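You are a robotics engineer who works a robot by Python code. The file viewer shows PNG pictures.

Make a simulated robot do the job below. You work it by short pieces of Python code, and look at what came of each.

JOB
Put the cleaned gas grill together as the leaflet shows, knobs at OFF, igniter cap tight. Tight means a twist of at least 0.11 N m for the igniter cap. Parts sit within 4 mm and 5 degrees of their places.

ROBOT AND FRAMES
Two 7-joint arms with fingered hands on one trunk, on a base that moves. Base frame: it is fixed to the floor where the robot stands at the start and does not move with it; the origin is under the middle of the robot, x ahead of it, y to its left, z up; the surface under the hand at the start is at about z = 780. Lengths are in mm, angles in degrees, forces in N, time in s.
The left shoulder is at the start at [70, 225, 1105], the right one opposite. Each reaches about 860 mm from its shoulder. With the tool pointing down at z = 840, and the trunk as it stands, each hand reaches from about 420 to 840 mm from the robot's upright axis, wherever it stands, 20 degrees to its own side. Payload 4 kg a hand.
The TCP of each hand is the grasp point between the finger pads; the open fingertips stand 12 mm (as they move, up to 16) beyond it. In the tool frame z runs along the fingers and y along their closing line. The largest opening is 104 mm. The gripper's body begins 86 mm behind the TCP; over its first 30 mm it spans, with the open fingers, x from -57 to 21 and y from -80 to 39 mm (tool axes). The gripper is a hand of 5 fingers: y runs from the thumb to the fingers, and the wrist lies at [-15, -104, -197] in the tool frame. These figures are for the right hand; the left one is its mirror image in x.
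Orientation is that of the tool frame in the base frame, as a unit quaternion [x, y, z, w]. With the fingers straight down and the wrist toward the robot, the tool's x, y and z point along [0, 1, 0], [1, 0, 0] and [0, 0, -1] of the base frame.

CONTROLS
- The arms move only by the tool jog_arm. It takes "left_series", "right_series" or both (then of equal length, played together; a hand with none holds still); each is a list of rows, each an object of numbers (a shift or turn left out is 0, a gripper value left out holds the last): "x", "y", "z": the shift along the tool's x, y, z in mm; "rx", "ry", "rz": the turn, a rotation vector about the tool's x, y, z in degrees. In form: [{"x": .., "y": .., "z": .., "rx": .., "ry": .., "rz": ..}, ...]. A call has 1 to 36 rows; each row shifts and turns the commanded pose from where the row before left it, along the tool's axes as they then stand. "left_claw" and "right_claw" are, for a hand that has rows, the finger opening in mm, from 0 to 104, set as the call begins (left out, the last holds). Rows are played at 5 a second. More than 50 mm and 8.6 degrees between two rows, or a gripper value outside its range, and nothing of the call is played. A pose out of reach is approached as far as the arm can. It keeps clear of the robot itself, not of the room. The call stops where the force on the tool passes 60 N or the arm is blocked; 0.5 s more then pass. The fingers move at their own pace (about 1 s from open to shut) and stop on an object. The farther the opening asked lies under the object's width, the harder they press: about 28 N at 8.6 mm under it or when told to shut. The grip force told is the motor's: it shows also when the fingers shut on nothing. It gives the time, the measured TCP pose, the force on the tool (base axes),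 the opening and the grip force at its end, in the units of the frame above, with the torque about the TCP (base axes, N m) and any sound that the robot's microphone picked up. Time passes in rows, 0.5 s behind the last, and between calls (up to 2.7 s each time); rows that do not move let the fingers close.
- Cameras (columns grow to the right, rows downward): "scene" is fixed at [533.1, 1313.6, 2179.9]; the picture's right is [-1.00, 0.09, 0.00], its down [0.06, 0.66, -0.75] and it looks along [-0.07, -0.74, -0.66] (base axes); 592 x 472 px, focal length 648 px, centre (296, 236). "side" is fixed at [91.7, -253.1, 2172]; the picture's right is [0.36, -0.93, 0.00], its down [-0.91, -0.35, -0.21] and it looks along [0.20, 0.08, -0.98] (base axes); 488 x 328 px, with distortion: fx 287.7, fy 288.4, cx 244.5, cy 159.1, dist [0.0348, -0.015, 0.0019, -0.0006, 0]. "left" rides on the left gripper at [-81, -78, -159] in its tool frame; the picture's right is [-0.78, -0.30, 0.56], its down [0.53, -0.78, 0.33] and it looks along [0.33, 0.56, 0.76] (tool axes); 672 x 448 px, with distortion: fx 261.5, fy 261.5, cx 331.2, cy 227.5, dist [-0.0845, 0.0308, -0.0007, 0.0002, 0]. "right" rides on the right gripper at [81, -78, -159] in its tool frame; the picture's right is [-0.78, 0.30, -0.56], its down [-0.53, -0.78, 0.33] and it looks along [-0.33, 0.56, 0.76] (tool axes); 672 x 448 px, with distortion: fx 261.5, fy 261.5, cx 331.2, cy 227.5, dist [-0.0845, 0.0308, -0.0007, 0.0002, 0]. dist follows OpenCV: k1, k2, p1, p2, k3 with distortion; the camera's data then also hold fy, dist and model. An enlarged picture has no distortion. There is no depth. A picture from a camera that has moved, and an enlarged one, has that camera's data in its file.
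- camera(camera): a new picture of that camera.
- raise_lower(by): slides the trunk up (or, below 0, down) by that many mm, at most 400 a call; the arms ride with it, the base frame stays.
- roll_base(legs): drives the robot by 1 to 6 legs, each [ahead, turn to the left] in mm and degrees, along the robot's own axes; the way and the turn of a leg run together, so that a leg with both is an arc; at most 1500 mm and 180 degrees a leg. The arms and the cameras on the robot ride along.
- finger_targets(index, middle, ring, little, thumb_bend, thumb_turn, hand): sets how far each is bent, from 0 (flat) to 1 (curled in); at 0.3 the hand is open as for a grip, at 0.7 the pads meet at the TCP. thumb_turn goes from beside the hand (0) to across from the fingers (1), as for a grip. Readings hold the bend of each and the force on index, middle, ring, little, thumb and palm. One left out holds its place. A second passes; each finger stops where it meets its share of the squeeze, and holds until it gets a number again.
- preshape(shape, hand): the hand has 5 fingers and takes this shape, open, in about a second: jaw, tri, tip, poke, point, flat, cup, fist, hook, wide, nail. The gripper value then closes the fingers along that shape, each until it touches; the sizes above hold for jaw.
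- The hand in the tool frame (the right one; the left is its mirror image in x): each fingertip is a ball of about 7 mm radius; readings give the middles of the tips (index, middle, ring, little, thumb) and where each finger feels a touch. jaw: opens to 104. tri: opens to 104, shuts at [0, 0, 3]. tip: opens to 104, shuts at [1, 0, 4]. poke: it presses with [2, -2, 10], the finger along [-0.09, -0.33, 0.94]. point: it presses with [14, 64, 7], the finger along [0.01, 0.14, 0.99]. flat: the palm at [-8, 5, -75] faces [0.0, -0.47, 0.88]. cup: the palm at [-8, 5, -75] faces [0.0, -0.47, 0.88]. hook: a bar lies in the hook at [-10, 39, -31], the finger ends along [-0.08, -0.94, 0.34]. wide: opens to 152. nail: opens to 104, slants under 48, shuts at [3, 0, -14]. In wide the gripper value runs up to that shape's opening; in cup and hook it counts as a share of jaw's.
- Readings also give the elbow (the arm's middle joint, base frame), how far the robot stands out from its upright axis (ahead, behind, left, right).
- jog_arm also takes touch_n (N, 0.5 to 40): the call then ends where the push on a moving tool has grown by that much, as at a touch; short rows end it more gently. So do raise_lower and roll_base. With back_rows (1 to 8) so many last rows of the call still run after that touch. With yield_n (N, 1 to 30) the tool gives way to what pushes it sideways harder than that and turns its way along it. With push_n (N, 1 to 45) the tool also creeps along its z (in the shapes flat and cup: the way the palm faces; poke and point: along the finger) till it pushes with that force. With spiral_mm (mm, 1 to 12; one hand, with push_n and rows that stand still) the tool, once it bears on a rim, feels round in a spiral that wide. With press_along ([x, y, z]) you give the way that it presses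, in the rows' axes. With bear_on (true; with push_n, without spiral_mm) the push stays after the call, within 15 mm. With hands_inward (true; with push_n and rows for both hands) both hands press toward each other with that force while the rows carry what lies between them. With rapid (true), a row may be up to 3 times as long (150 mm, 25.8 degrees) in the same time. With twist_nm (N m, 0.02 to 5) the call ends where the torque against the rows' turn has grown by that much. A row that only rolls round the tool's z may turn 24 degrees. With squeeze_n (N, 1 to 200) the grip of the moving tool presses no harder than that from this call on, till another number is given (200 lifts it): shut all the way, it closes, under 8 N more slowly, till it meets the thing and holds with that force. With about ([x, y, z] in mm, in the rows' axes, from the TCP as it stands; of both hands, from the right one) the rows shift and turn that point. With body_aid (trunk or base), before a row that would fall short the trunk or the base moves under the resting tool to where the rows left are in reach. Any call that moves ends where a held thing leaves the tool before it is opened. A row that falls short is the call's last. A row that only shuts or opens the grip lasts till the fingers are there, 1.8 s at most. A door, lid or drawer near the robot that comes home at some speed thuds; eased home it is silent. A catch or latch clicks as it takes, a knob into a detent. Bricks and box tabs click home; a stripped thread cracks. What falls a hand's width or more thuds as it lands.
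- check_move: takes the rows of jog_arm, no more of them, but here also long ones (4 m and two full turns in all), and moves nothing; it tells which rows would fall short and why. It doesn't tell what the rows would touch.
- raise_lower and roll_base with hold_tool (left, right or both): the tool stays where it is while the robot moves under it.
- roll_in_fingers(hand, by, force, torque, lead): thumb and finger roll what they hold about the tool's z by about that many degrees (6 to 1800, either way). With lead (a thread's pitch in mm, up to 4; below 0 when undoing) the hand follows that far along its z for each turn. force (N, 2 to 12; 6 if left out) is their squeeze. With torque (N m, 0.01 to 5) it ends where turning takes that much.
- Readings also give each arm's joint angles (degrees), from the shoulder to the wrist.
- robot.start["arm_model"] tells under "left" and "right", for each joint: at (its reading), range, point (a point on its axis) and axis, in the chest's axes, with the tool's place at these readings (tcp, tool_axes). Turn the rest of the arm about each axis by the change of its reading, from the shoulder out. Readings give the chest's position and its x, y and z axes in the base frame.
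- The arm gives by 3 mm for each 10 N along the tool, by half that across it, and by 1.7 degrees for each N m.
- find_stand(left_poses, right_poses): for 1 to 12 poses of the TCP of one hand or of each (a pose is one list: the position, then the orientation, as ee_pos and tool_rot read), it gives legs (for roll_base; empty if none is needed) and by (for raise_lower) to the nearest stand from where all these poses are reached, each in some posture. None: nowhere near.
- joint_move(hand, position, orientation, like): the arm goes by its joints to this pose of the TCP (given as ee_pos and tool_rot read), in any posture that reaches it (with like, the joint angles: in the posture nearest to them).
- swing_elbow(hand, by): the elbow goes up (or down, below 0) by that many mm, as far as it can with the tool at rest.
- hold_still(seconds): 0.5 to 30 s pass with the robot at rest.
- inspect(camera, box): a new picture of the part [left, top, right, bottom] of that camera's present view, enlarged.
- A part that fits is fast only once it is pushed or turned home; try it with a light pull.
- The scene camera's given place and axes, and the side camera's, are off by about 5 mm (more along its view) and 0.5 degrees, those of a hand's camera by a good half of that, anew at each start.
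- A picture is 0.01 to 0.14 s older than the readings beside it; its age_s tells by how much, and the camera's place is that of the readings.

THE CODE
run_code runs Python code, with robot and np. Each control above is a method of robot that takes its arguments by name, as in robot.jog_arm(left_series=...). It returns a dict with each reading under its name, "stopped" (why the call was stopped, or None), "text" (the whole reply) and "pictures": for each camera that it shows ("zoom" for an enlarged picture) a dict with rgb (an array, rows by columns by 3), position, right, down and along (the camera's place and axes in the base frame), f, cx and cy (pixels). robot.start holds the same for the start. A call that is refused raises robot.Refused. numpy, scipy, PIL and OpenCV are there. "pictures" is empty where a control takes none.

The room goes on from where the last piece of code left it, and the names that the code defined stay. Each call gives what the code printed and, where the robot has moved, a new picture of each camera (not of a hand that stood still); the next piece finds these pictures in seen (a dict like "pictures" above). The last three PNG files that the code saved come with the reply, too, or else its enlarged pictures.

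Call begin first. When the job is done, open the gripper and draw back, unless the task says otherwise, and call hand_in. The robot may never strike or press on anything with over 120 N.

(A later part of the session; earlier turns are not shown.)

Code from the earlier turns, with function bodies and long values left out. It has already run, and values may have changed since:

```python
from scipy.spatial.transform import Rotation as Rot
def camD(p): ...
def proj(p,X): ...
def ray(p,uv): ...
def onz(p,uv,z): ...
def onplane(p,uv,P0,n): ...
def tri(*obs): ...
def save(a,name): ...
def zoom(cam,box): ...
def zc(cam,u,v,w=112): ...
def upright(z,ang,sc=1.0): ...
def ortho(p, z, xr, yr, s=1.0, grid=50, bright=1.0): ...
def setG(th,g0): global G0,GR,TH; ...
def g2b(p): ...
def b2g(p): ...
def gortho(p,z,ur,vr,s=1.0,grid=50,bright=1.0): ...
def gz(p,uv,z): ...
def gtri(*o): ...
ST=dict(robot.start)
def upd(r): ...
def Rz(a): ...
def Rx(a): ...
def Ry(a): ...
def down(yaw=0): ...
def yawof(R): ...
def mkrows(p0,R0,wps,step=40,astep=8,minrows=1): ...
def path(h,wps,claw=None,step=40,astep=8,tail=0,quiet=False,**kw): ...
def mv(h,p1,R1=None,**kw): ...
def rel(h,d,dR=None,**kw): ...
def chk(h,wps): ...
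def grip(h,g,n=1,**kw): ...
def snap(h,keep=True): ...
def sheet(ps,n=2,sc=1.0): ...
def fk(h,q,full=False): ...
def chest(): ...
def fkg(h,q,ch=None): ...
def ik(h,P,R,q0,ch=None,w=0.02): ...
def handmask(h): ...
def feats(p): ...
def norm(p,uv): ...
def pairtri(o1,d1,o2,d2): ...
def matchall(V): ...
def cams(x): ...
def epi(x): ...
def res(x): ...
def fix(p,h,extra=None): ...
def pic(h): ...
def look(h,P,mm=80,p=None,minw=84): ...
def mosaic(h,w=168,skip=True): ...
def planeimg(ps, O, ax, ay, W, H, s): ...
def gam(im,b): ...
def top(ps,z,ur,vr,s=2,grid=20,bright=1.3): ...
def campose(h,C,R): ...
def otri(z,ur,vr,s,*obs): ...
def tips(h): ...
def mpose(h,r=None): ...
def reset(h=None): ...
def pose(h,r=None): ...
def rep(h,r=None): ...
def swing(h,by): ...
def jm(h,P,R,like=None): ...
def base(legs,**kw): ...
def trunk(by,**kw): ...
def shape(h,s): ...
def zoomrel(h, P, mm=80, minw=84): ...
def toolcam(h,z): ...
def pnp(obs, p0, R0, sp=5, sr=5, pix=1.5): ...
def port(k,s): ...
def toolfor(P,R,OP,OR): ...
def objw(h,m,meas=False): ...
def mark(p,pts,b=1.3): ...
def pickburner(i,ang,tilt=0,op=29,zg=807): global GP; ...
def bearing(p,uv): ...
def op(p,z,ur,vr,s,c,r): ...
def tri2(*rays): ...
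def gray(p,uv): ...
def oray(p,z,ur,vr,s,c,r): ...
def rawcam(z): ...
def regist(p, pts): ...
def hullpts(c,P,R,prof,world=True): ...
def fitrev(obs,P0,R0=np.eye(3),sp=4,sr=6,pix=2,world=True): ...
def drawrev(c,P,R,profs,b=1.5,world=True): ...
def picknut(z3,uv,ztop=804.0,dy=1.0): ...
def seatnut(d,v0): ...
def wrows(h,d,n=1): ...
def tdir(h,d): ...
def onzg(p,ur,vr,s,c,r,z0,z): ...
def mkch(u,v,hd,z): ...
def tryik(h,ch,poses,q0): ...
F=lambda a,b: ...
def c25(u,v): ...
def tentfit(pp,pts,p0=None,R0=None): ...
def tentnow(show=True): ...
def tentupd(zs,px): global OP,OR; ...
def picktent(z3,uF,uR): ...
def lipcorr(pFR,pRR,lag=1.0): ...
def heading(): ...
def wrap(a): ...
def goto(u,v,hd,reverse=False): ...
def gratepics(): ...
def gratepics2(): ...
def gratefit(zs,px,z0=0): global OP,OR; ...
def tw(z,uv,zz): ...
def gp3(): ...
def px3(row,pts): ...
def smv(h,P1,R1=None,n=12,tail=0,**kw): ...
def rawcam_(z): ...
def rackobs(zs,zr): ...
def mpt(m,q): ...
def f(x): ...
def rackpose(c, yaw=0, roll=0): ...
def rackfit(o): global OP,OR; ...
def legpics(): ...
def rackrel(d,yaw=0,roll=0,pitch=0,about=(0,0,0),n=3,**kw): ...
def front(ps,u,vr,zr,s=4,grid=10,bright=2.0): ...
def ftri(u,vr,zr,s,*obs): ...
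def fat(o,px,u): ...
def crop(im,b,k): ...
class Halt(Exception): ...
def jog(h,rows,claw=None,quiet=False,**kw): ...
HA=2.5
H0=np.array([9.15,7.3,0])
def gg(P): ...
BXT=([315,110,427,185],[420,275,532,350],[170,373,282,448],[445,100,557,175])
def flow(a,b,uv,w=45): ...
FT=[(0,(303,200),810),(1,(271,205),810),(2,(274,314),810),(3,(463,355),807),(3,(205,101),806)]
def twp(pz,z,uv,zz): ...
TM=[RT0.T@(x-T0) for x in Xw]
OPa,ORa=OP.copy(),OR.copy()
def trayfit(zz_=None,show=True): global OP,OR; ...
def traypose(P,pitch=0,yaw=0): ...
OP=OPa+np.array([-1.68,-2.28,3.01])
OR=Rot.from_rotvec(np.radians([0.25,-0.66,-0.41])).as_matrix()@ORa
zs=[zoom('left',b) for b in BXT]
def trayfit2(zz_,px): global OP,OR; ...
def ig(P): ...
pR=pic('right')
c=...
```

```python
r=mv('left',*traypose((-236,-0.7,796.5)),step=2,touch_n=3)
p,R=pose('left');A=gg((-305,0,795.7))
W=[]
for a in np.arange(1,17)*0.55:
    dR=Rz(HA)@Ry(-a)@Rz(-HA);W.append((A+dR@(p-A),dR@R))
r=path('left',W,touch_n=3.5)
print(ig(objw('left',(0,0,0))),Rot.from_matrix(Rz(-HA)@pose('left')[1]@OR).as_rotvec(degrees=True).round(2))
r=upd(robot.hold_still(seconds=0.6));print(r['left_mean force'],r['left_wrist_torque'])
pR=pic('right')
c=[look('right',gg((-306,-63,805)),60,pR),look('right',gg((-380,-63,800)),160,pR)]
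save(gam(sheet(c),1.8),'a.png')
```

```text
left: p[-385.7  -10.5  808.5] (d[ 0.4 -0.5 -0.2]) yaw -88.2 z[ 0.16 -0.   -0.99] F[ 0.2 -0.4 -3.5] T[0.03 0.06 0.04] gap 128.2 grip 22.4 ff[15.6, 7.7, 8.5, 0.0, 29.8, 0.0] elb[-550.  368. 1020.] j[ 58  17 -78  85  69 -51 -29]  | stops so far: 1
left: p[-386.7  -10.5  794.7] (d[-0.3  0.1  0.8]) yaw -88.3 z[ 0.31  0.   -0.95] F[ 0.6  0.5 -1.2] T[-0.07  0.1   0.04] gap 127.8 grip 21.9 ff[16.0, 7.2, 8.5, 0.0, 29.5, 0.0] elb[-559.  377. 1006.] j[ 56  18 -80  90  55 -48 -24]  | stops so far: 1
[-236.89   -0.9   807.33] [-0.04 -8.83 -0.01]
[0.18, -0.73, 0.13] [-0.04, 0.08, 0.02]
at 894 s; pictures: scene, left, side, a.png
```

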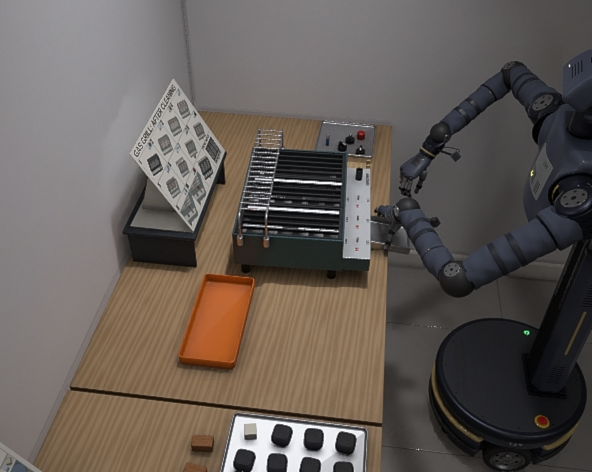

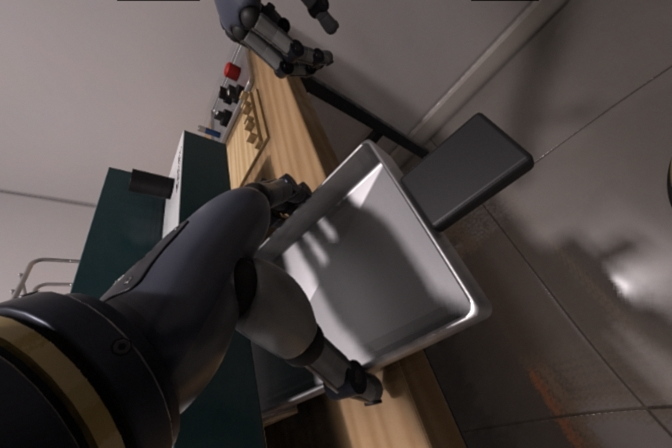

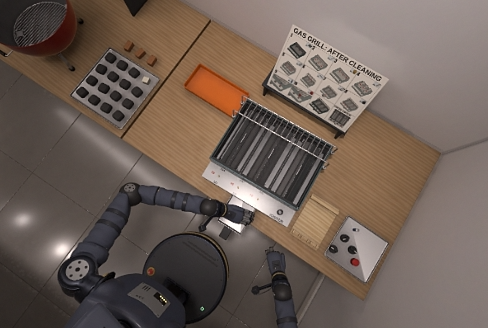

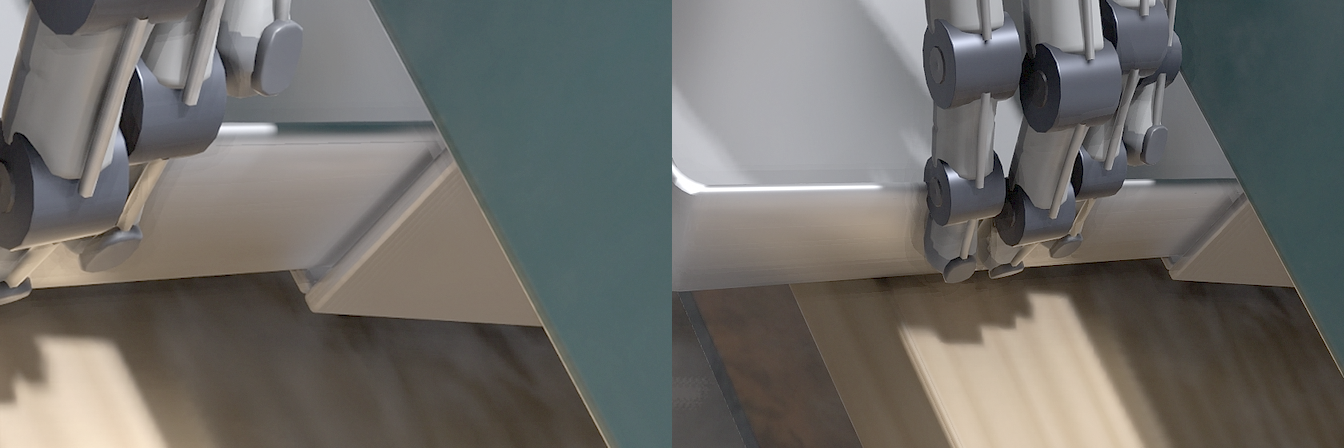

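```python
Tp,TR=objw('left',(0,0,0)),pose('left')[1]@OR
r=grip('left',146,n=5)
r=jog('left',[dict(z=-12)]*5,touch_n=4)
assert not r['stopped']
Hc=Tp+TR@np.array([-279,0,21]);print('handle grip point',Hc,ig(Hc))
Rh=TR@down(-90)
r=mv('left',Hc+TR@[0,0,65],Rh,step=25)
r=shape('left','jaw');r=grip('left',66,n=3)
r=mv('left',Hc+TR@[0,0,30],Rh,step=10,tail=1)
pL=pic('left');pR=pic('right')
c=[look('left',Hc+TR@[15,0,0],120,pL),look('right',Hc+TR@[15,0,0],120,pR)]
ims=[mark(x,[Tp+TR@np.array(m) for m in([-293,20,27],[-293,-20,27],[-239,20,27],[-239,-20,27],[-293,20,15],[-293,-20,15])],1.6) for x in c]
save(sheet(ims),'a.png')
```

```text
left: p[-386.8  -10.5  794.8] (d[-0.3 -0.2  0.2]) yaw -88.4 z[ 0.31  0.01 -0.95] F[0.3 1.3 1.5] T[ 0.07  0.02 -0.02] gap 149.6 grip 0.1 ff[0.1, 0.0, 0.0, 0.1, 1.3, 0.0] elb[-559.  377. 1006.] j[ 56  18 -80  90  55 -48 -24]  | stops so far: 1
left: p[-405.1  -11.   852.2] (d[ 0.1 -0.8  1. ]) yaw -88.4 z[ 0.31  0.   -0.95] F[-0.8  1.  -0.1] T[ 0.02 -0.01 -0.01] gap 147.0 grip 0.1 ff[0.1, 0.0, 0.0, 0.1, 0.0, 0.0] elb[-552.  387. 1028.] j[ 59  20 -78 100  55 -55 -18]  | stops so far: 1
handle grip point [-506.13  -16.02  785.24] [-515.8    -0.83  785.24]
left: p[-516.3  -15.9  849.1] (d[-0.6  1.4 -1.1]) yaw -87.6 z[ 0.15  0.   -0.99] F[-0.3  0.3 -0.2] T[-0.02 -0.01 -0.01] gap 147.0 grip 0.1 ff[0.1, 0.0, 0.0, 0.0, 0.1, 0.0] elb[-569.  398. 1004.] j[ 55  22 -80 115  51 -62  -2]  | stops so far: 1
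left: p[-516.3  -15.9  849.1] (d[-0.4  1.2 -0.9]) yaw -87.6 z[ 0.15  0.   -0.99] F[-0.   0.2  0.3] T[-0.01  0.01  0.03] gap 96.7 grip 0.1 ff[0.0, 0.0, 0.0, 0.1, 0.0, 0.0] elb[-570.  395. 1007.] j[ 55  22 -80 115  51 -62  -2]  | stops so far: 1
left: p[-516.4  -15.6  848.9] (d[-0.3  0.9 -0.7]) yaw -87.7 z[ 0.15  0.   -0.99] F[ 0.1 -0.2 -0.2] T[ 0.   -0.02  0.  ] gap 65.1 grip 0.1 ff[0.0, 0.1, 0.0, 0.0, 0.0, 0.1] elb[-570.  395. 1007.] j[ 55  22 -80 115  51 -62  -2]  | stops so far: 1
left: p[-511.   -16.3  814.6] (d[-0.8 -0.4 -0.8]) yaw -87.6 z[ 0.15  0.01 -0.99] F[ 0.3 -0.  -0.6] T[ 0.01  0.03 -0.01] gap 65.1 grip 0.0 ff[0.0, 0.1, 0.0, 0.1, 0.1, 0.1] elb[-577.  394.  995.] j[ 52  22 -82 110  49 -58  -5]  | stops so far: 1
at 905 s; pictures: scene, left, side, a.png
```

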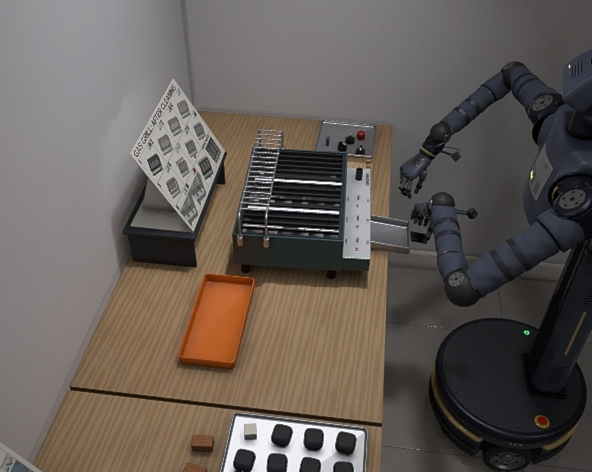

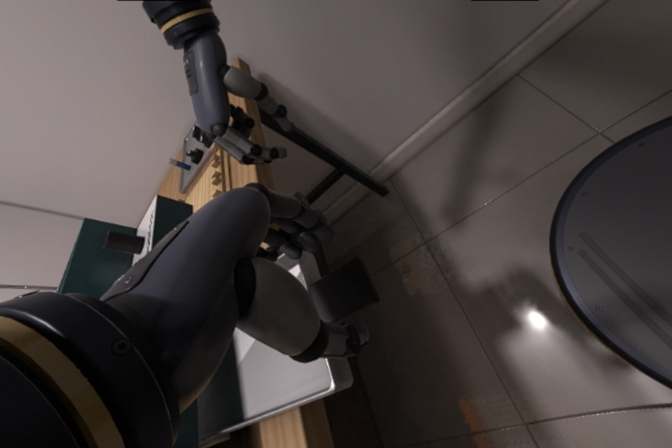

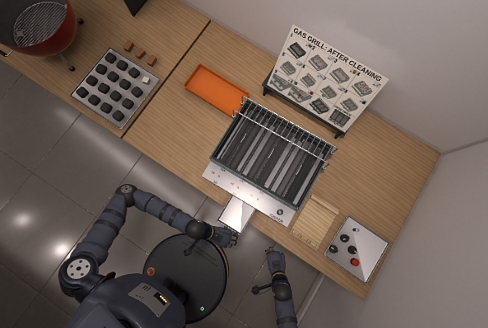

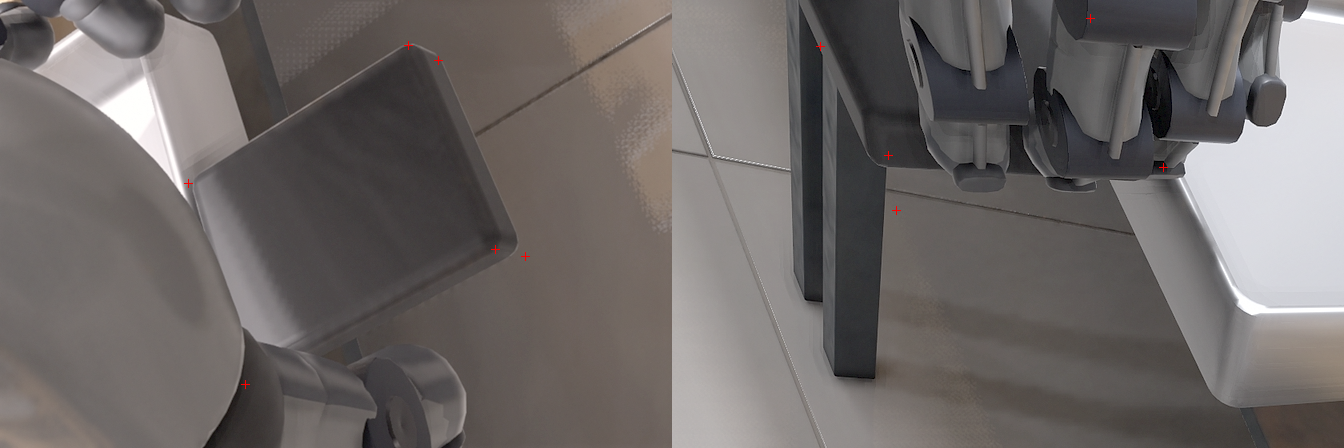

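```python
X,e=gtri((c[0],(439,60)),(c[1],(878-672,165)));print('handle FR bottom',ig(X).round(1),e,'model',ig(Tp+TR@np.array([-293,-20,15])).round(1))
X2,e=gtri((c[0],(213,36)),(c[1],(1240-672,312)));print('tray FR top',ig(X2).round(1),e,'model',ig(Tp+TR@np.array([-237,-62,29])).round(1))
c2=[look('left',Hc+TR@[25,0,0],200,pL),look('right',Hc+TR@[25,-20,0],200,pR)]
ims=[mark(x,[Tp+TR@np.array(m) for m in([-293,20,27],[-293,-20,27],[-293,20,15],[-293,-20,15],[-237,-62,29],[-237,62,29],[-237,-62,0],[-237,62,0])],2) for x in c2]
save(sheet(ims),'a.png')
```

```text
handle FR bottom [-531.6  -17.7  783.6] [0.6, 0.6] model [-528.7  -20.8  777.2]
tray FR top [-478.2  -54.3  789. ] [7.4, 7.4] model [-475.5  -62.8  799.6]
at 905 s; pictures: a.png
```

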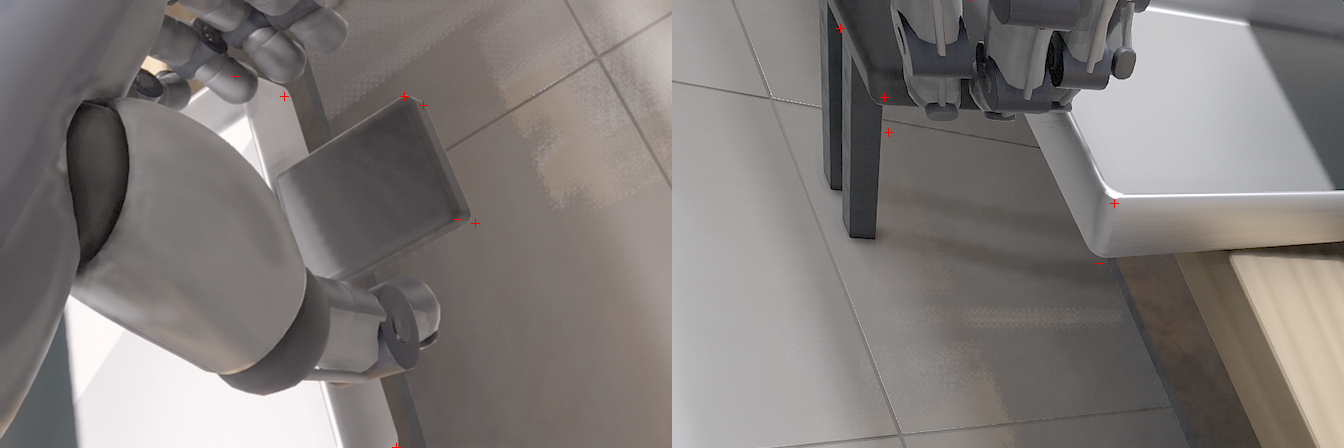

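```python
Rh=Rz(HA)@Ry(-8.5)@down(-90)
r=mv('left',gg((-518.5,0.3,792.3)),Rh,step=5,touch_n=3)
assert not r['stopped']
r=grip('left',0,n=6,squeeze_n=14);tips('left')
assert 30<r['left_finger_gap']<45
p,R=pose('left');A=gg((-305,0,795.7))
W=[]
for a in np.arange(1,13)*(7.8/12):
    dR=Rz(HA)@Ry(a)@Rz(-HA);W.append((A+dR@(p-A),Rz(HA)@Ry(a*0.5)@Rz(-HA)@R))
r=path('left',W,tail=1)
print(ig(pose('left')[0]))
pR=pic('right')
c=[look('right',gg((-306,-63,805)),60,pR),look('right',gg((-430,-63,800)),200,pR)]
save(gam(sheet(c),1.8),'a.png')
```

```text
left: p[-509.2  -15.1  792.4] (d[-1.3 -0.5  0.6]) yaw -87.5 z[ 0.15  0.01 -0.99] F[ 0.5 -0.7 -0.4] T[0.01 0.01 0.03] gap 65.1 grip 0.1 ff[0.0, 0.0, 0.0, 0.1, 0.0, 0.0] elb[-581.  395.  985.] j[ 50  22 -82 108  48 -56  -6]  | stops so far: 1
left: p[-509.4  -15.3  792.6] (d[-1.1 -0.6  0.5]) yaw -87.5 z[ 0.15  0.01 -0.99] F[ 0.2 -1.3 -1.1] T[ 0.03 -0.03 -0.06] gap 35.2 grip 13.8 ff[7.4, 4.2, 2.3, 0.0, 13.5, 0.1] elb[-581.  395.  985.] j[ 50  22 -82 108  48 -56  -6]  | stops so far: 1
tips tool [[-6.4, 22.7, 4.2], [11.1, 23.1, 4.1], [26.8, 23.9, 1.2], [43.7, 20.1, -12.9], [0.8, -25.9, 3.0]]
tips world [[-514.2, -38.2, 787.5], [-496.9, -37.8, 790.1], [-481.7, -38.0, 795.3], [-467.3, -33.6, 811.7], [-509.4, 10.7, 789.7]]
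left: p[-508.1  -15.   821.7] (d[-0.9  0.9  0.3]) yaw -87.5 z[ 0.08  0.   -1.  ] F[ 0.5 -0.3 -1.4] T[ 0.04  0.07 -0.04] gap 35.0 grip 13.9 ff[7.3, 3.9, 2.6, 0.0, 13.7, 0.1] elb[-573.  393. 1000.] j[ 53  22 -80 108  56 -59  -7]  | stops so far: 1
[-517.72    0.28  821.71]
at 912 s; pictures: scene, left, side, a.png
```

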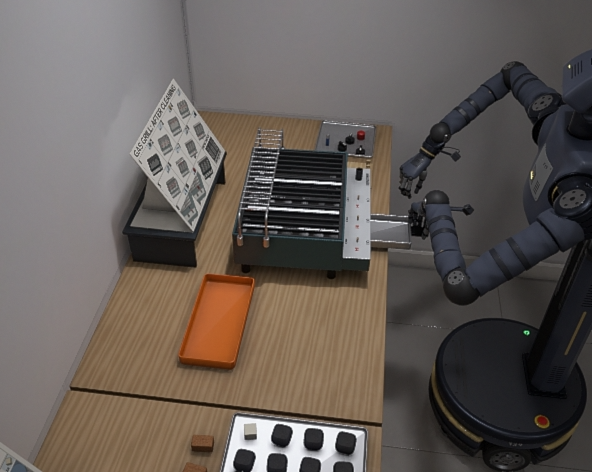

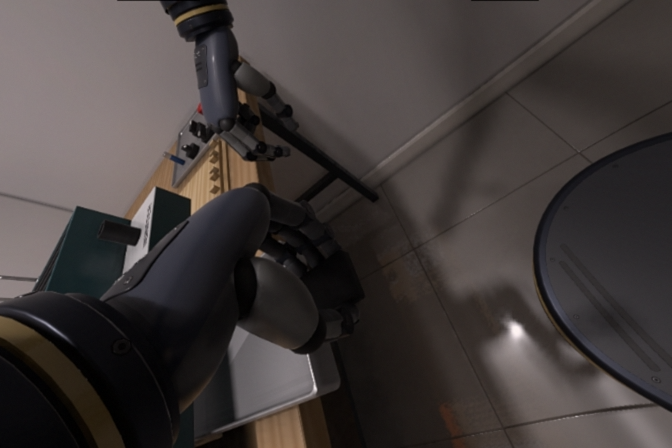

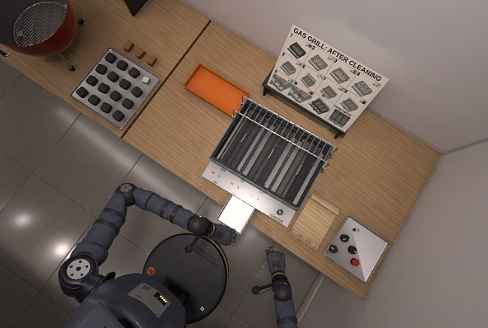

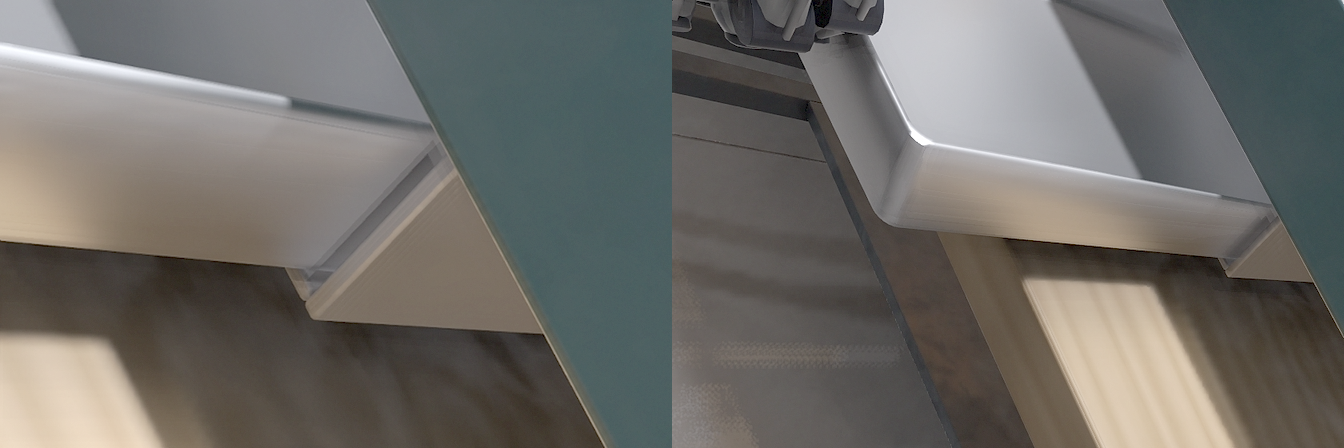

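```python
r=mv('left',gg((-408,-0.3,821.7)),step=5,touch_n=8,tail=1)
print(ig(pose('left')[0]))
if not r['stopped']:
    r=grip('left',62,n=4)
    r=rel('left',(-25,-1,50),step=15,touch_n=4)
pR=pic('right')
c=[look('right',gg((-306,-63,805)),60,pR),look('right',gg((-370,-30,810)),200,pR)]
save(gam(sheet(c),1.8),'a.png')
```

```text
left: p[-398.6  -10.7  821.9] (d[-0.4  0.2  0.6]) yaw -87.5 z[ 0.08  0.   -1.  ] F[-0.9 -0.5  2.2] T[ 0.04  0.01 -0.05] gap 34.8 grip 14.3 ff[6.7, 4.2, 3.0, 0.1, 13.4, 0.0] elb[-550.  367. 1021.] j[ 58  17 -76  86  71 -56 -27]  | stops so far: 1
[-408.13   -0.21  821.91]
left: p[-398.4  -10.7  822. ] (d[0.6 0.1 0.3]) yaw -87.4 z[ 0.08  0.   -1.  ] F[ 0.1 -0.2 -0.2] T[ 0.01 -0.01 -0.02] gap 60.5 grip 0.1 ff[0.1, 0.0, 0.0, 0.0, 0.0, 0.0] elb[-550.  367. 1021.] j[ 58  17 -76  86  71 -56 -27]  | stops so far: 1
left: p[-423.1  -11.8  872.2] (d[ 1.1 -0.4  0.8]) yaw -87.4 z[ 0.08  0.   -1.  ] F[0.5 0.5 0.4] T[-0.01 -0.01 -0.01] gap 60.5 grip 0.1 ff[0.0, 0.1, 0.0, 0.1, 0.1, 0.0] elb[-543.  379. 1041.] j[ 62  19 -75  95  70 -60 -19]  | stops so far: 1
at 921 s; pictures: scene, left, side, a.png
```

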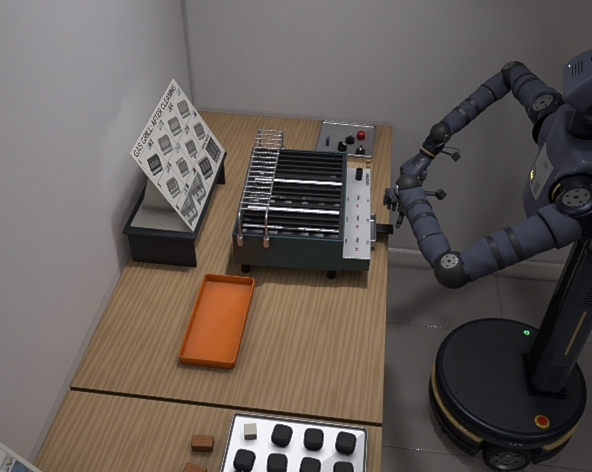

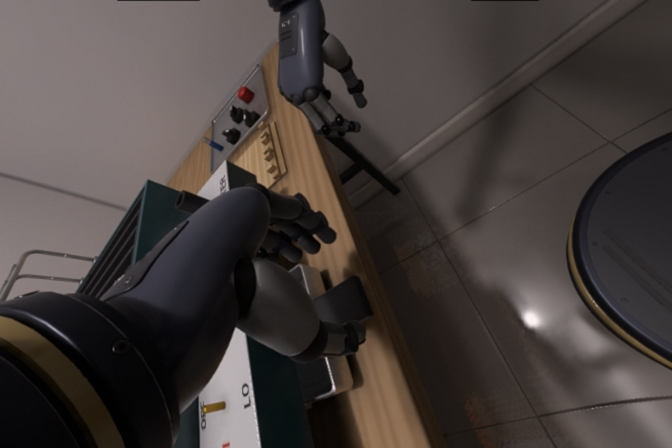

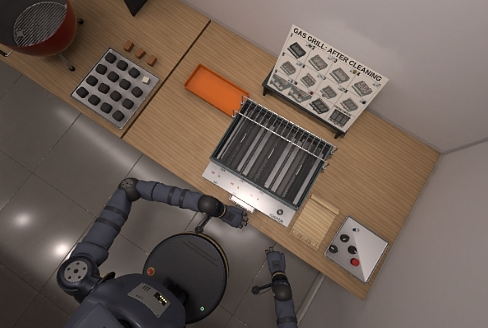

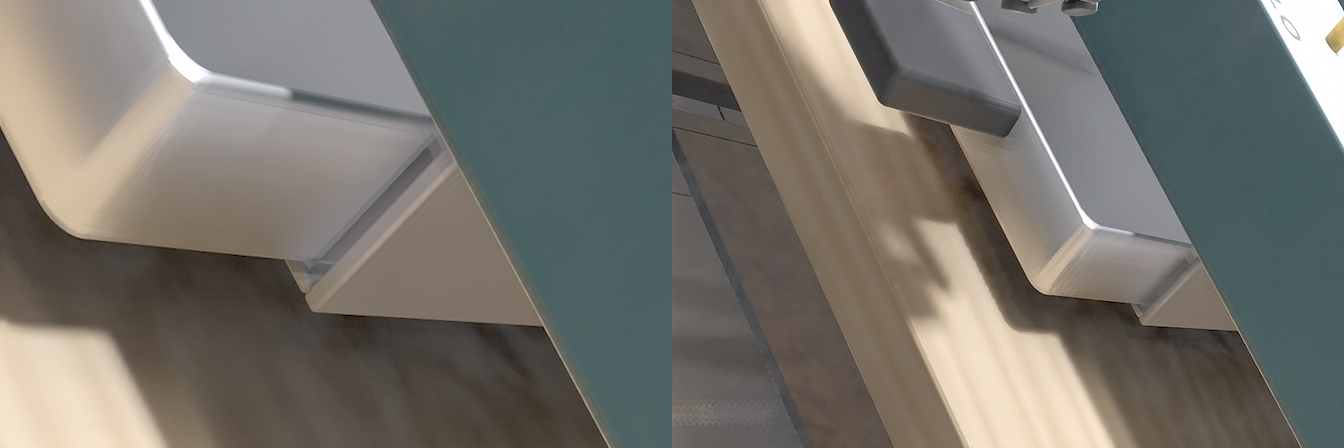

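```python
Rp=Rz(HA)@Ry(-30)@down(-90)
r=mv('left',gg((-465,7,870)),Rp,step=15,astep=5)
r=shape('left','tri');r=grip('left',4,n=5,squeeze_n=10)
r=mv('left',gg((-452,7,819.5)),Rp,step=12,touch_n=3);tips('left')
assert not r['stopped']
pR=pic('right');c=[look('right',gg((-425,0,820)),120,pR)]
r=mv('left',gg((-374,7,819.5)),Rp,step=3,touch_n=7)
print(ig(pose('left')[0]))
c+=[look('right',gg((-306,-63,805)),60,pR),look('right',gg((-360,-20,820)),160,pR)]
save(gam(sheet(c),1.8),'a.png')
```

```text
left: p[-455.5   -5.9  870. ] (d[0.8 0.3 0. ]) yaw -87.5 z[ 0.5   0.02 -0.87] F[ 0.  -0.1 -0.3] T[ 0.03  0.04 -0.01] gap 60.5 grip 0.0 ff[0.1, 0.0, 0.1, 0.0, 0.0, 0.1] elb[-566.  404. 1013.] j[ 56  23 -81 117  32 -61  -4]  | stops so far: 1
left: p[-455.5   -5.9  870. ] (d[0.8 0.  0.3]) yaw -87.5 z[ 0.5   0.02 -0.87] F[ 0.3 -0.1 -0.2] T[0.02 0.   0.06] gap 102.9 grip 0.0 ff[0.1, 0.0, 0.0, 0.0, 0.0, 0.2] elb[-566.  404. 1013.] j[ 56  23 -81 117  32 -61  -4]  | stops so far: 1
left: p[-455.3   -5.9  870. ] (d[0.6 0.  0.2]) yaw -87.5 z[ 0.5   0.02 -0.87] F[-1.2  0.3  0. ] T[ 0.05  0.   -0.03] gap 3.9 grip 0.1 ff[0.0, 0.0, 0.0, 0.0, 0.0, 0.0] elb[-566.  404. 1013.] j[ 56  23 -81 117  32 -61  -4]  | stops so far: 1
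left: p[-442.5   -5.3  819.8] (d[1.  0.4 1.1]) yaw -87.5 z[ 0.5   0.02 -0.87] F[ 0.   0.3 -0.7] T[ 0.03 -0.01 -0.02] gap 4.0 grip 0.1 ff[0.1, 0.0, 0.0, 0.0, 0.2, 0.0] elb[-579.  402.  996.] j[ 53  23 -84 110  28 -54  -5]  | stops so far: 1
tips tool [[-8.8, 9.0, 4.4], [9.2, 8.2, 3.8], [24.7, -6.8, -54.8], [36.7, -7.8, -61.9], [0.1, -9.9, 2.6]]
tips world [[-447.5, -14.5, 811.6], [-432.3, -13.1, 821.1], [-448.8, 1.2, 879.6], [-442.0, 2.5, 891.7], [-441.5, 4.6, 817.6]]
left: p[-365.3   -2.   819.7] (d[-1.6  0.1  0.8]) yaw -87.5 z[ 0.5   0.02 -0.87] F[-4.2  0.1  0.5] T[ 0.02 -0.01 -0.05] gap 4.8 grip 0.0 ff[0.0, 4.3, 0.0, 0.0, 0.1, 0.1] elb[-559.  393. 1020.] j[ 58  21 -84  96  40 -45 -15]  | stops so far: 1
[-374.47    7.05  819.73]
at 937 s; pictures: scene, left, side, a.png
```

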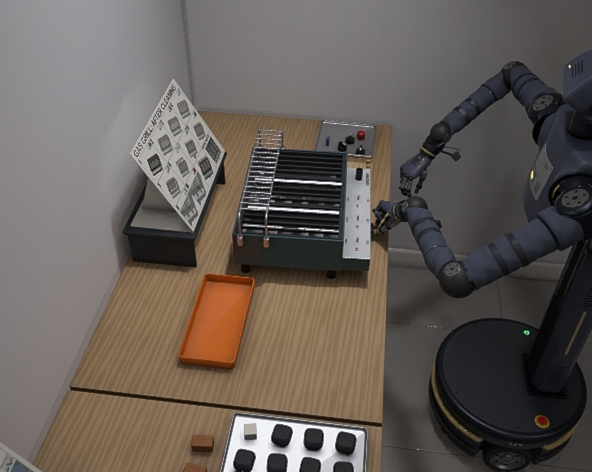

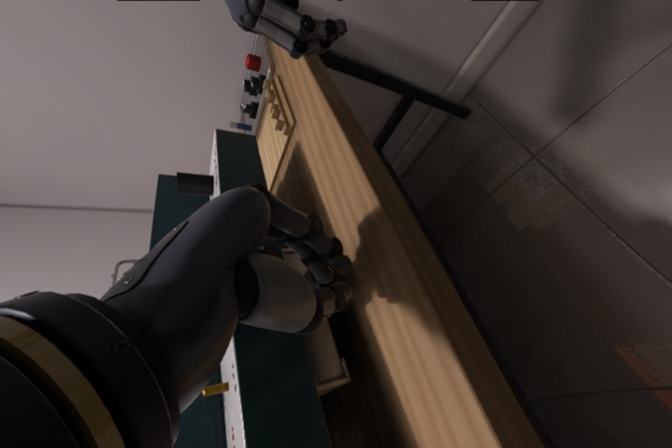

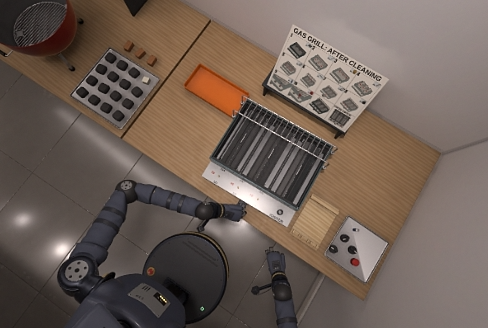

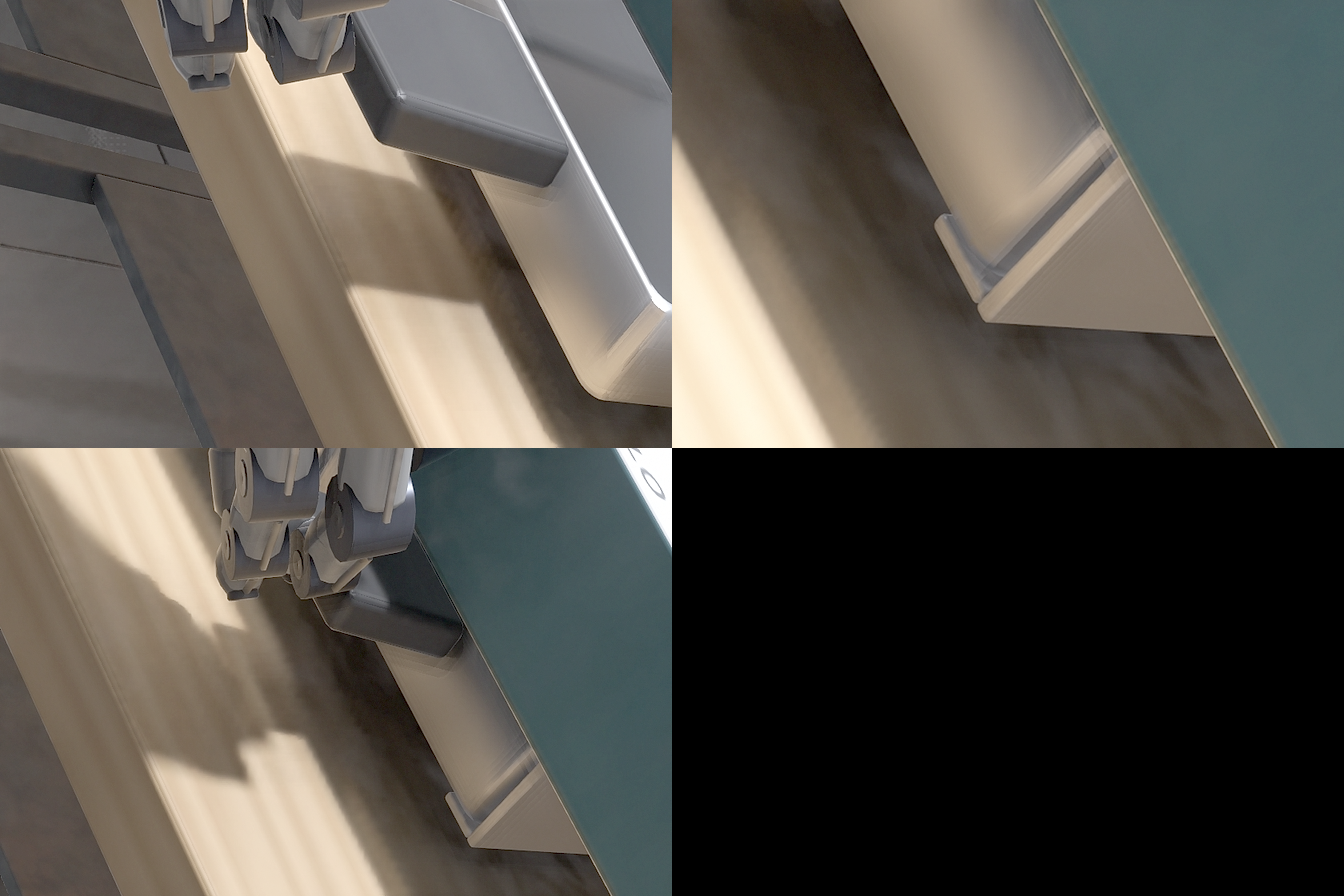

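```python
b0=proj(pR,g2b(gg((-306,-63,805))))[0];bx=[b0[0]-42,b0[1]-28,b0[0]+42,b0[1]+28]
z1=zoom('right',bx)
r=mv('left',gg((-370.5,7,819.5)),Rp,step=1,touch_n=6,tail=1)
z2=zoom('right',bx)
r=mv('left',gg((-430,7,830)),Rp,step=15)
z3=zoom('right',bx)
save(gam(sheet([z1,z2,z3,look('right',gg((-350,0,820)),200,pR)]),1.8),'a.png')
```

```text
left: p[-366.5   -2.9  821.1] (d[0. 0. 0.]) yaw -88.0 z[ 0.5   0.02 -0.87] F[-7.9 -2.2  1.2] T[ 0.    0.   -0.08] gap 4.6 grip 0.1 ff[0.0, 8.4, 0.1, 0.0, 0.0, 0.0] elb[-556.  391. 1022.] j[ 58  21 -84  96  41 -45 -16]  | stops so far: 1
left: p[-416.    -2.7  827.3] (d[0. 0. 0.]) yaw -87.0 z[ 0.5   0.03 -0.86] F[0.4 0.4 0.4] T[-0.    0.02 -0.05] gap 4.0 grip 0.0 ff[0.1, 0.1, 0.0, 0.0, 0.1, 0.0] elb[-570.  398. 1004.] j[ 54  23 -83 107  31 -52  -8]  | stops so far: 1
at 939 s; pictures: scene, left, side, a.png
```

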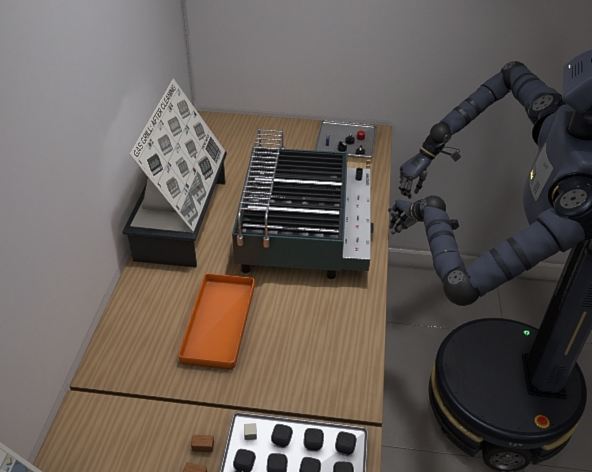

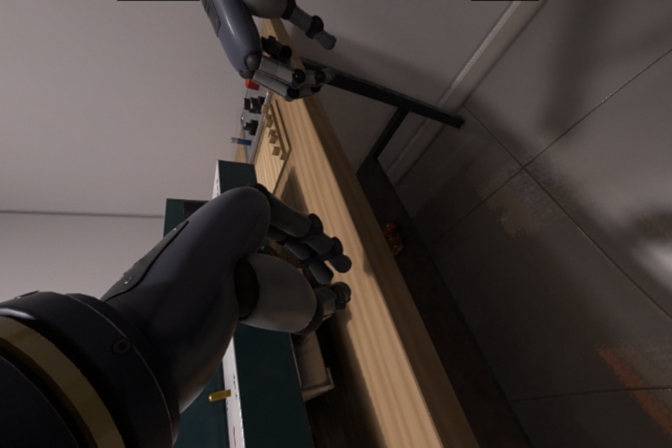

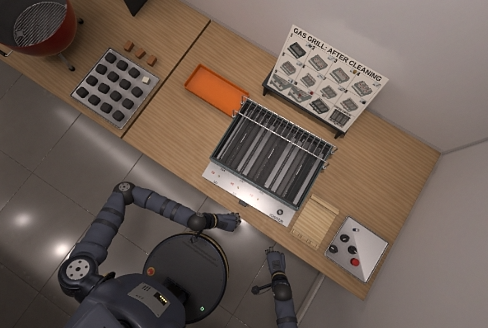

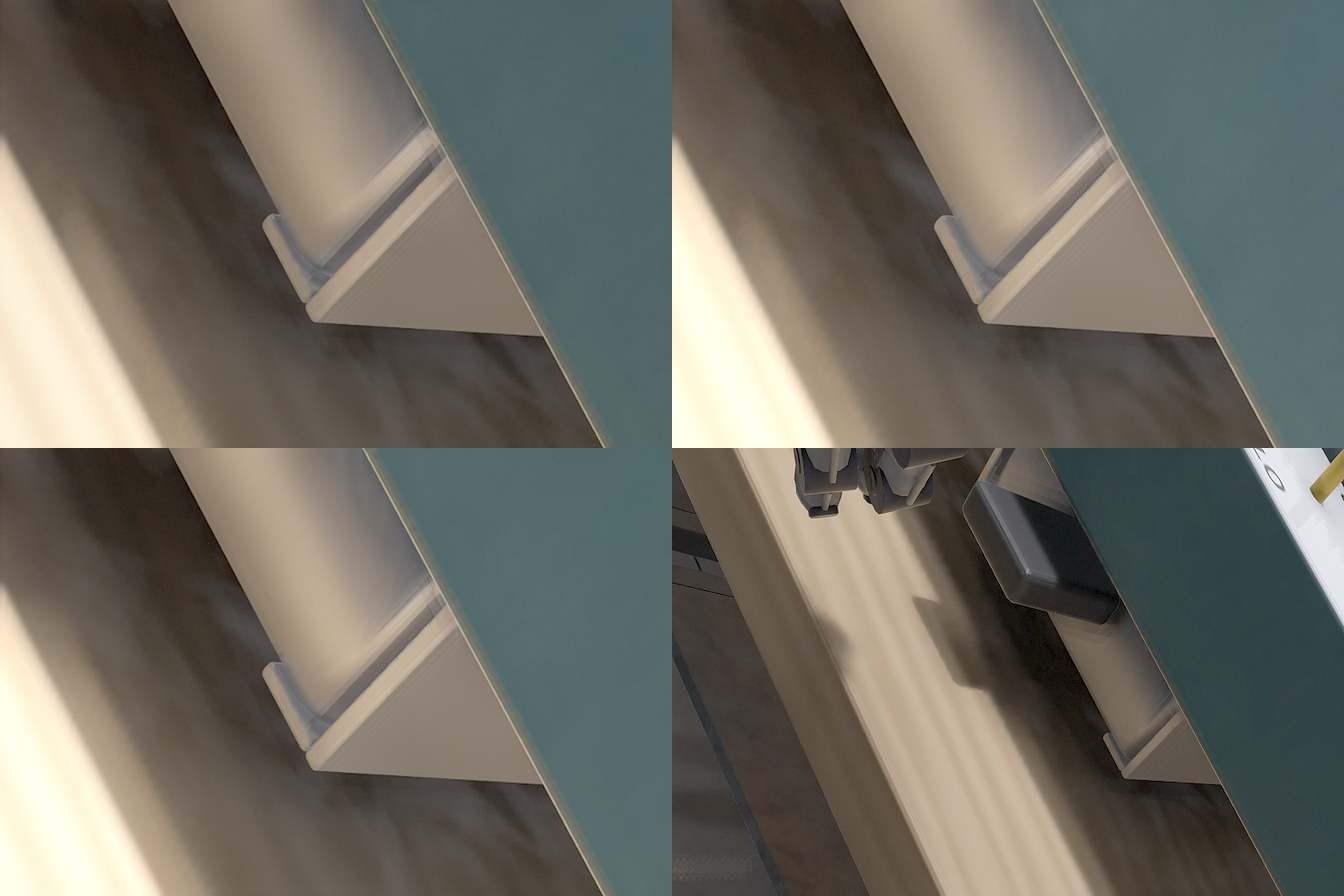

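```python
r=path('left',[((-470,60,900),Rp),((-480,260,1100),down(-30))],step=35,astep=6)
r=path('right',[((-478,-260,950),down(35)),((-490,-340,1100),down(15))],step=35)
assert mpose('left')[0][2]>1090 and mpose('right')[0][2]>1090
q0=ST['right_joint angles']
for cz in(1185,1300,1400):
  for b in((-640,67),(-640,160)):
    print(b,cz);tryik('right',mkch(b[0],b[1],0,cz),[(gg((-303,150,912)),-87.5),(gg((-303,-51,912)),-87.5),((-194,-560,805),-190),((-217,-486,805),45)],[60,40,-60,90,80,-70,-120])
```

```text
left: p[-480.3  258.5 1102.3] (d[-0.1 -0.6  0.9]) yaw -30.1 z[ 0.  0. -1.] F[-0.1 -0.4 -0.7] T[-0.04 -0.02 -0.03] gap 4.0 grip 0.0 ff[0.0, 0.1, 0.0, 0.1, 0.1, 0.0] elb[-669.  578. 1158.] j[ 76  64 -47 134  84 -87  37]  | stops so far: 1
right: p[-494.3 -340.4 1098.1] (d[0. 0. 0.]) yaw 15.1 z[-0. -0. -1.] F[ 0.6  0.6 -0.4] T[-0.    0.05  0.03] gap 20.7 grip 0.1 ff[0.0, 0.0, 0.0, 0.0, 0.0, 0.0] elb[-868. -486. 1205.] j[ 72 101 -51 122  98 -70   9]  | stops so far: 1
(-640, 67) 1185
[-300.1   143.94  912.  ] -87.5 [  88.  -15. -102.   90.   97. -115. -166.] err 0.0 elb [-258.  -51. 1169.]
[-291.34  -56.87  912.  ] -87.5 [  89.   20. -104.  123.   89. -115. -167.] err 0.0 elb [-253. -252. 1172.]
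(-194, -560, 805) -190 [  71.   61.  -95.   50.   90.  -98. -172.] err 48.3 elb [-400. -435. 1126.]
(-217, -486, 805) 45 [ 39.  86. -70.  74. 139. -48. -86.] err 0.0 elb [-537. -485. 1155.]
(-640, 160) 1185
[-300.1   143.94  912.  ] -87.5 [  88.    0. -102.  108.   95. -115. -162.] err 0.0 elb [-240.  -47. 1168.]
[-291.34  -56.87  912.  ] -87.5 [ 115.   25. -133.  134.   90.  -89. -172.] err 4.5 elb [-288. -194. 1299.]
(-194, -560, 805) -190 [  77.   63. -108.   46.   90.  -86. -172.] err 87.4 elb [-407. -349. 1141.]
(-217, -486, 805) 45 [ 32.  74. -45.  43. 129. -71. -95.] err 0.0 elb [-502. -377. 1102.]
(-640, 67) 1300
[-300.1   143.94  912.  ] -87.5 [  68.  -15. -105.   81.   76. -115. -171.] err 0.0 elb [-281.  -53. 1179.]
[-291.34  -56.87  912.  ] -87.5 [  72.   19. -109.  114.   69. -112. -171.] err 0.0 elb [-270. -248. 1196.]
(-194, -560, 805) -190 [  59.   53.  -95.   41.   90.  -82. -172.] err 62.9 elb [-386. -409. 1189.]
(-217, -486, 805) 45 [ 17.  67. -43.  55. 130. -51. -94.] err 0.0 elb [-516. -457. 1170.]
(-640, 160) 1300
[-300.1   143.94  912.  ] -87.5 [  70.    0. -107.  100.   75. -114. -167.] err 0.0 elb [-262.  -48. 1183.]
[-291.34  -56.87  912.  ] -87.5 [  88.   29. -128.  123.   70.  -96. -172.] err 0.0 elb [-275. -212. 1277.]
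(-194, -560, 805) -190 [  61.   56. -104.   38.   90.  -72. -172.] err 100.0 elb [-395. -326. 1198.]
(-217, -486, 805) 45 [  39.   52.  -32.    7.  110.  -73. -115.] err 8.4 elb [-424. -320. 1149.]
(-640, 67) 1400
[-300.1   143.94  912.  ] -87.5 [  69.  -23. -127.   68.   84.  -93. -172.] err 5.4 elb [-297.  -14. 1281.]
[-291.34  -56.87  912.  ] -87.5 [  67.   14. -121.  101.   63.  -98. -172.] err 0.0 elb [-274. -219. 1266.]
(-194, -560, 805) -190 [  50.   45.  -96.   32.   90.  -68. -172.] err 84.8 elb [-383. -377. 1239.]
(-217, -486, 805) 45 [  32.   42.  -29.    8.  112.  -64. -118.] err 0.8 elb [-423. -371. 1195.]
(-640, 160) 1400
[-300.1   143.94  912.  ] -87.5 [  62.   -2. -115.   86.   66. -104. -172.] err 0.0 elb [-284.  -32. 1238.]
[-291.34  -56.87  912.  ] -87.5 [  76.   24. -133.  109.   61.  -88. -172.] err 0.0 elb [-275. -186. 1312.]
(-194, -560, 805) -190 [  50.   48. -102.   30.   90.  -58. -172.] err 121.4 elb [-395. -299. 1246.]
(-217, -486, 805) 45 [  31.   46.  -30.    7.  114.  -58. -121.] err 42.0 elb [-433. -296. 1208.]
at 946 s; pictures: scene, right, left, side
```

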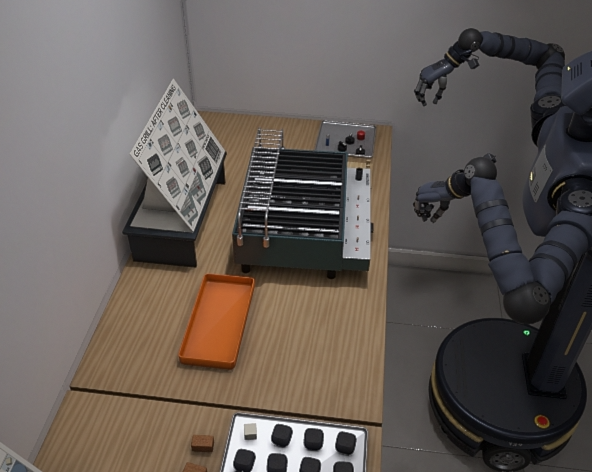

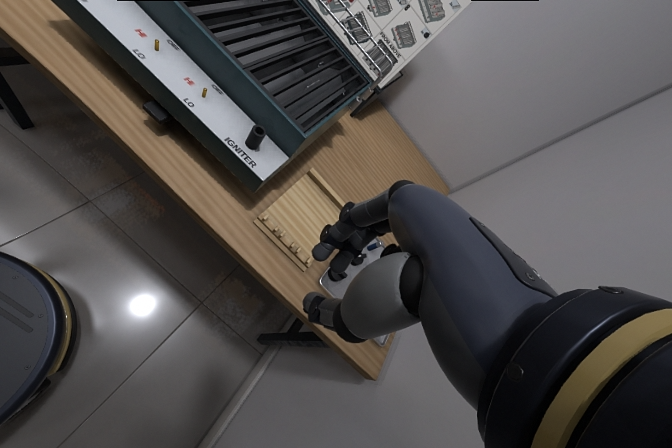

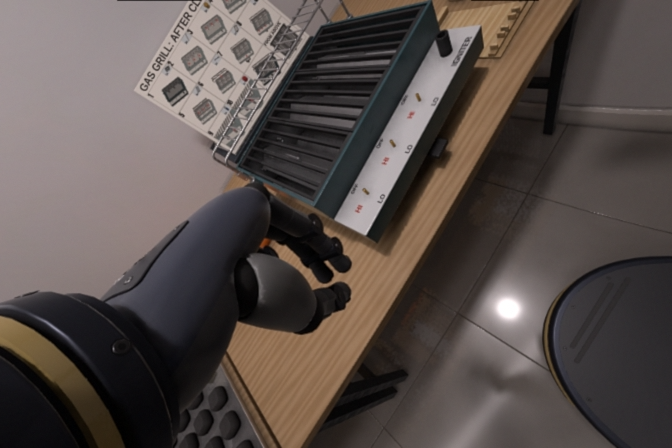

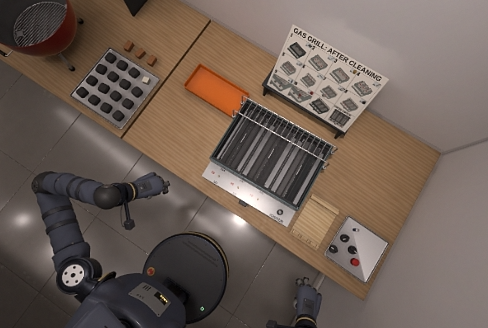

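```python
r=base([[270,0]]);assert not r['stopped']
r=mv('right',(-200,-500,930),down(0),step=30,tail=1)
KA=mosaic('right',112)
r=mv('right',(-250,-560,900),down(-60),step=30,tail=1)
KB=mosaic('right',112)
UR,VR=(-330,-120),(-620,-430)
save(np.hstack([top(KA,810,UR,VR,3.5,20,1.5),top(KB,810,UR,VR,3.5,20,1.5)]),'a.png')
```

```text
chest [-630.   68. 1179.] heading -0.1 None
right: p[-199.4 -501.5  928.9] (d[ 0.4 -0.9 -0.6]) yaw 0.1 z[-0.  0. -1.] F[ 0.1 -0.5  0.2] T[-0.02 -0.    0.01] gap 20.7 grip 0.1 ff[0.1, 0.0, 0.0, 0.1, 0.0, 0.1] elb[-604. -487. 1207.] j[ 60 102 -76 100  96 -38  -4]  | stops so far: 1
right: p[-250.2 -559.3  900.8] (d[-0.3  1.   1.2]) yaw -60.1 z[ 0. -0. -1.] F[ 0.3 -0.3 -0.6] T[0.01 0.01 0.02] gap 20.7 grip 0.1 ff[0.1, 0.0, 0.1, 0.0, 0.0, 0.1] elb[-608. -482. 1211.] j[ 60 103 -82 108  49 -59  85]  | stops so far: 1
at 952 s; pictures: scene, right, left, side, a.png
```

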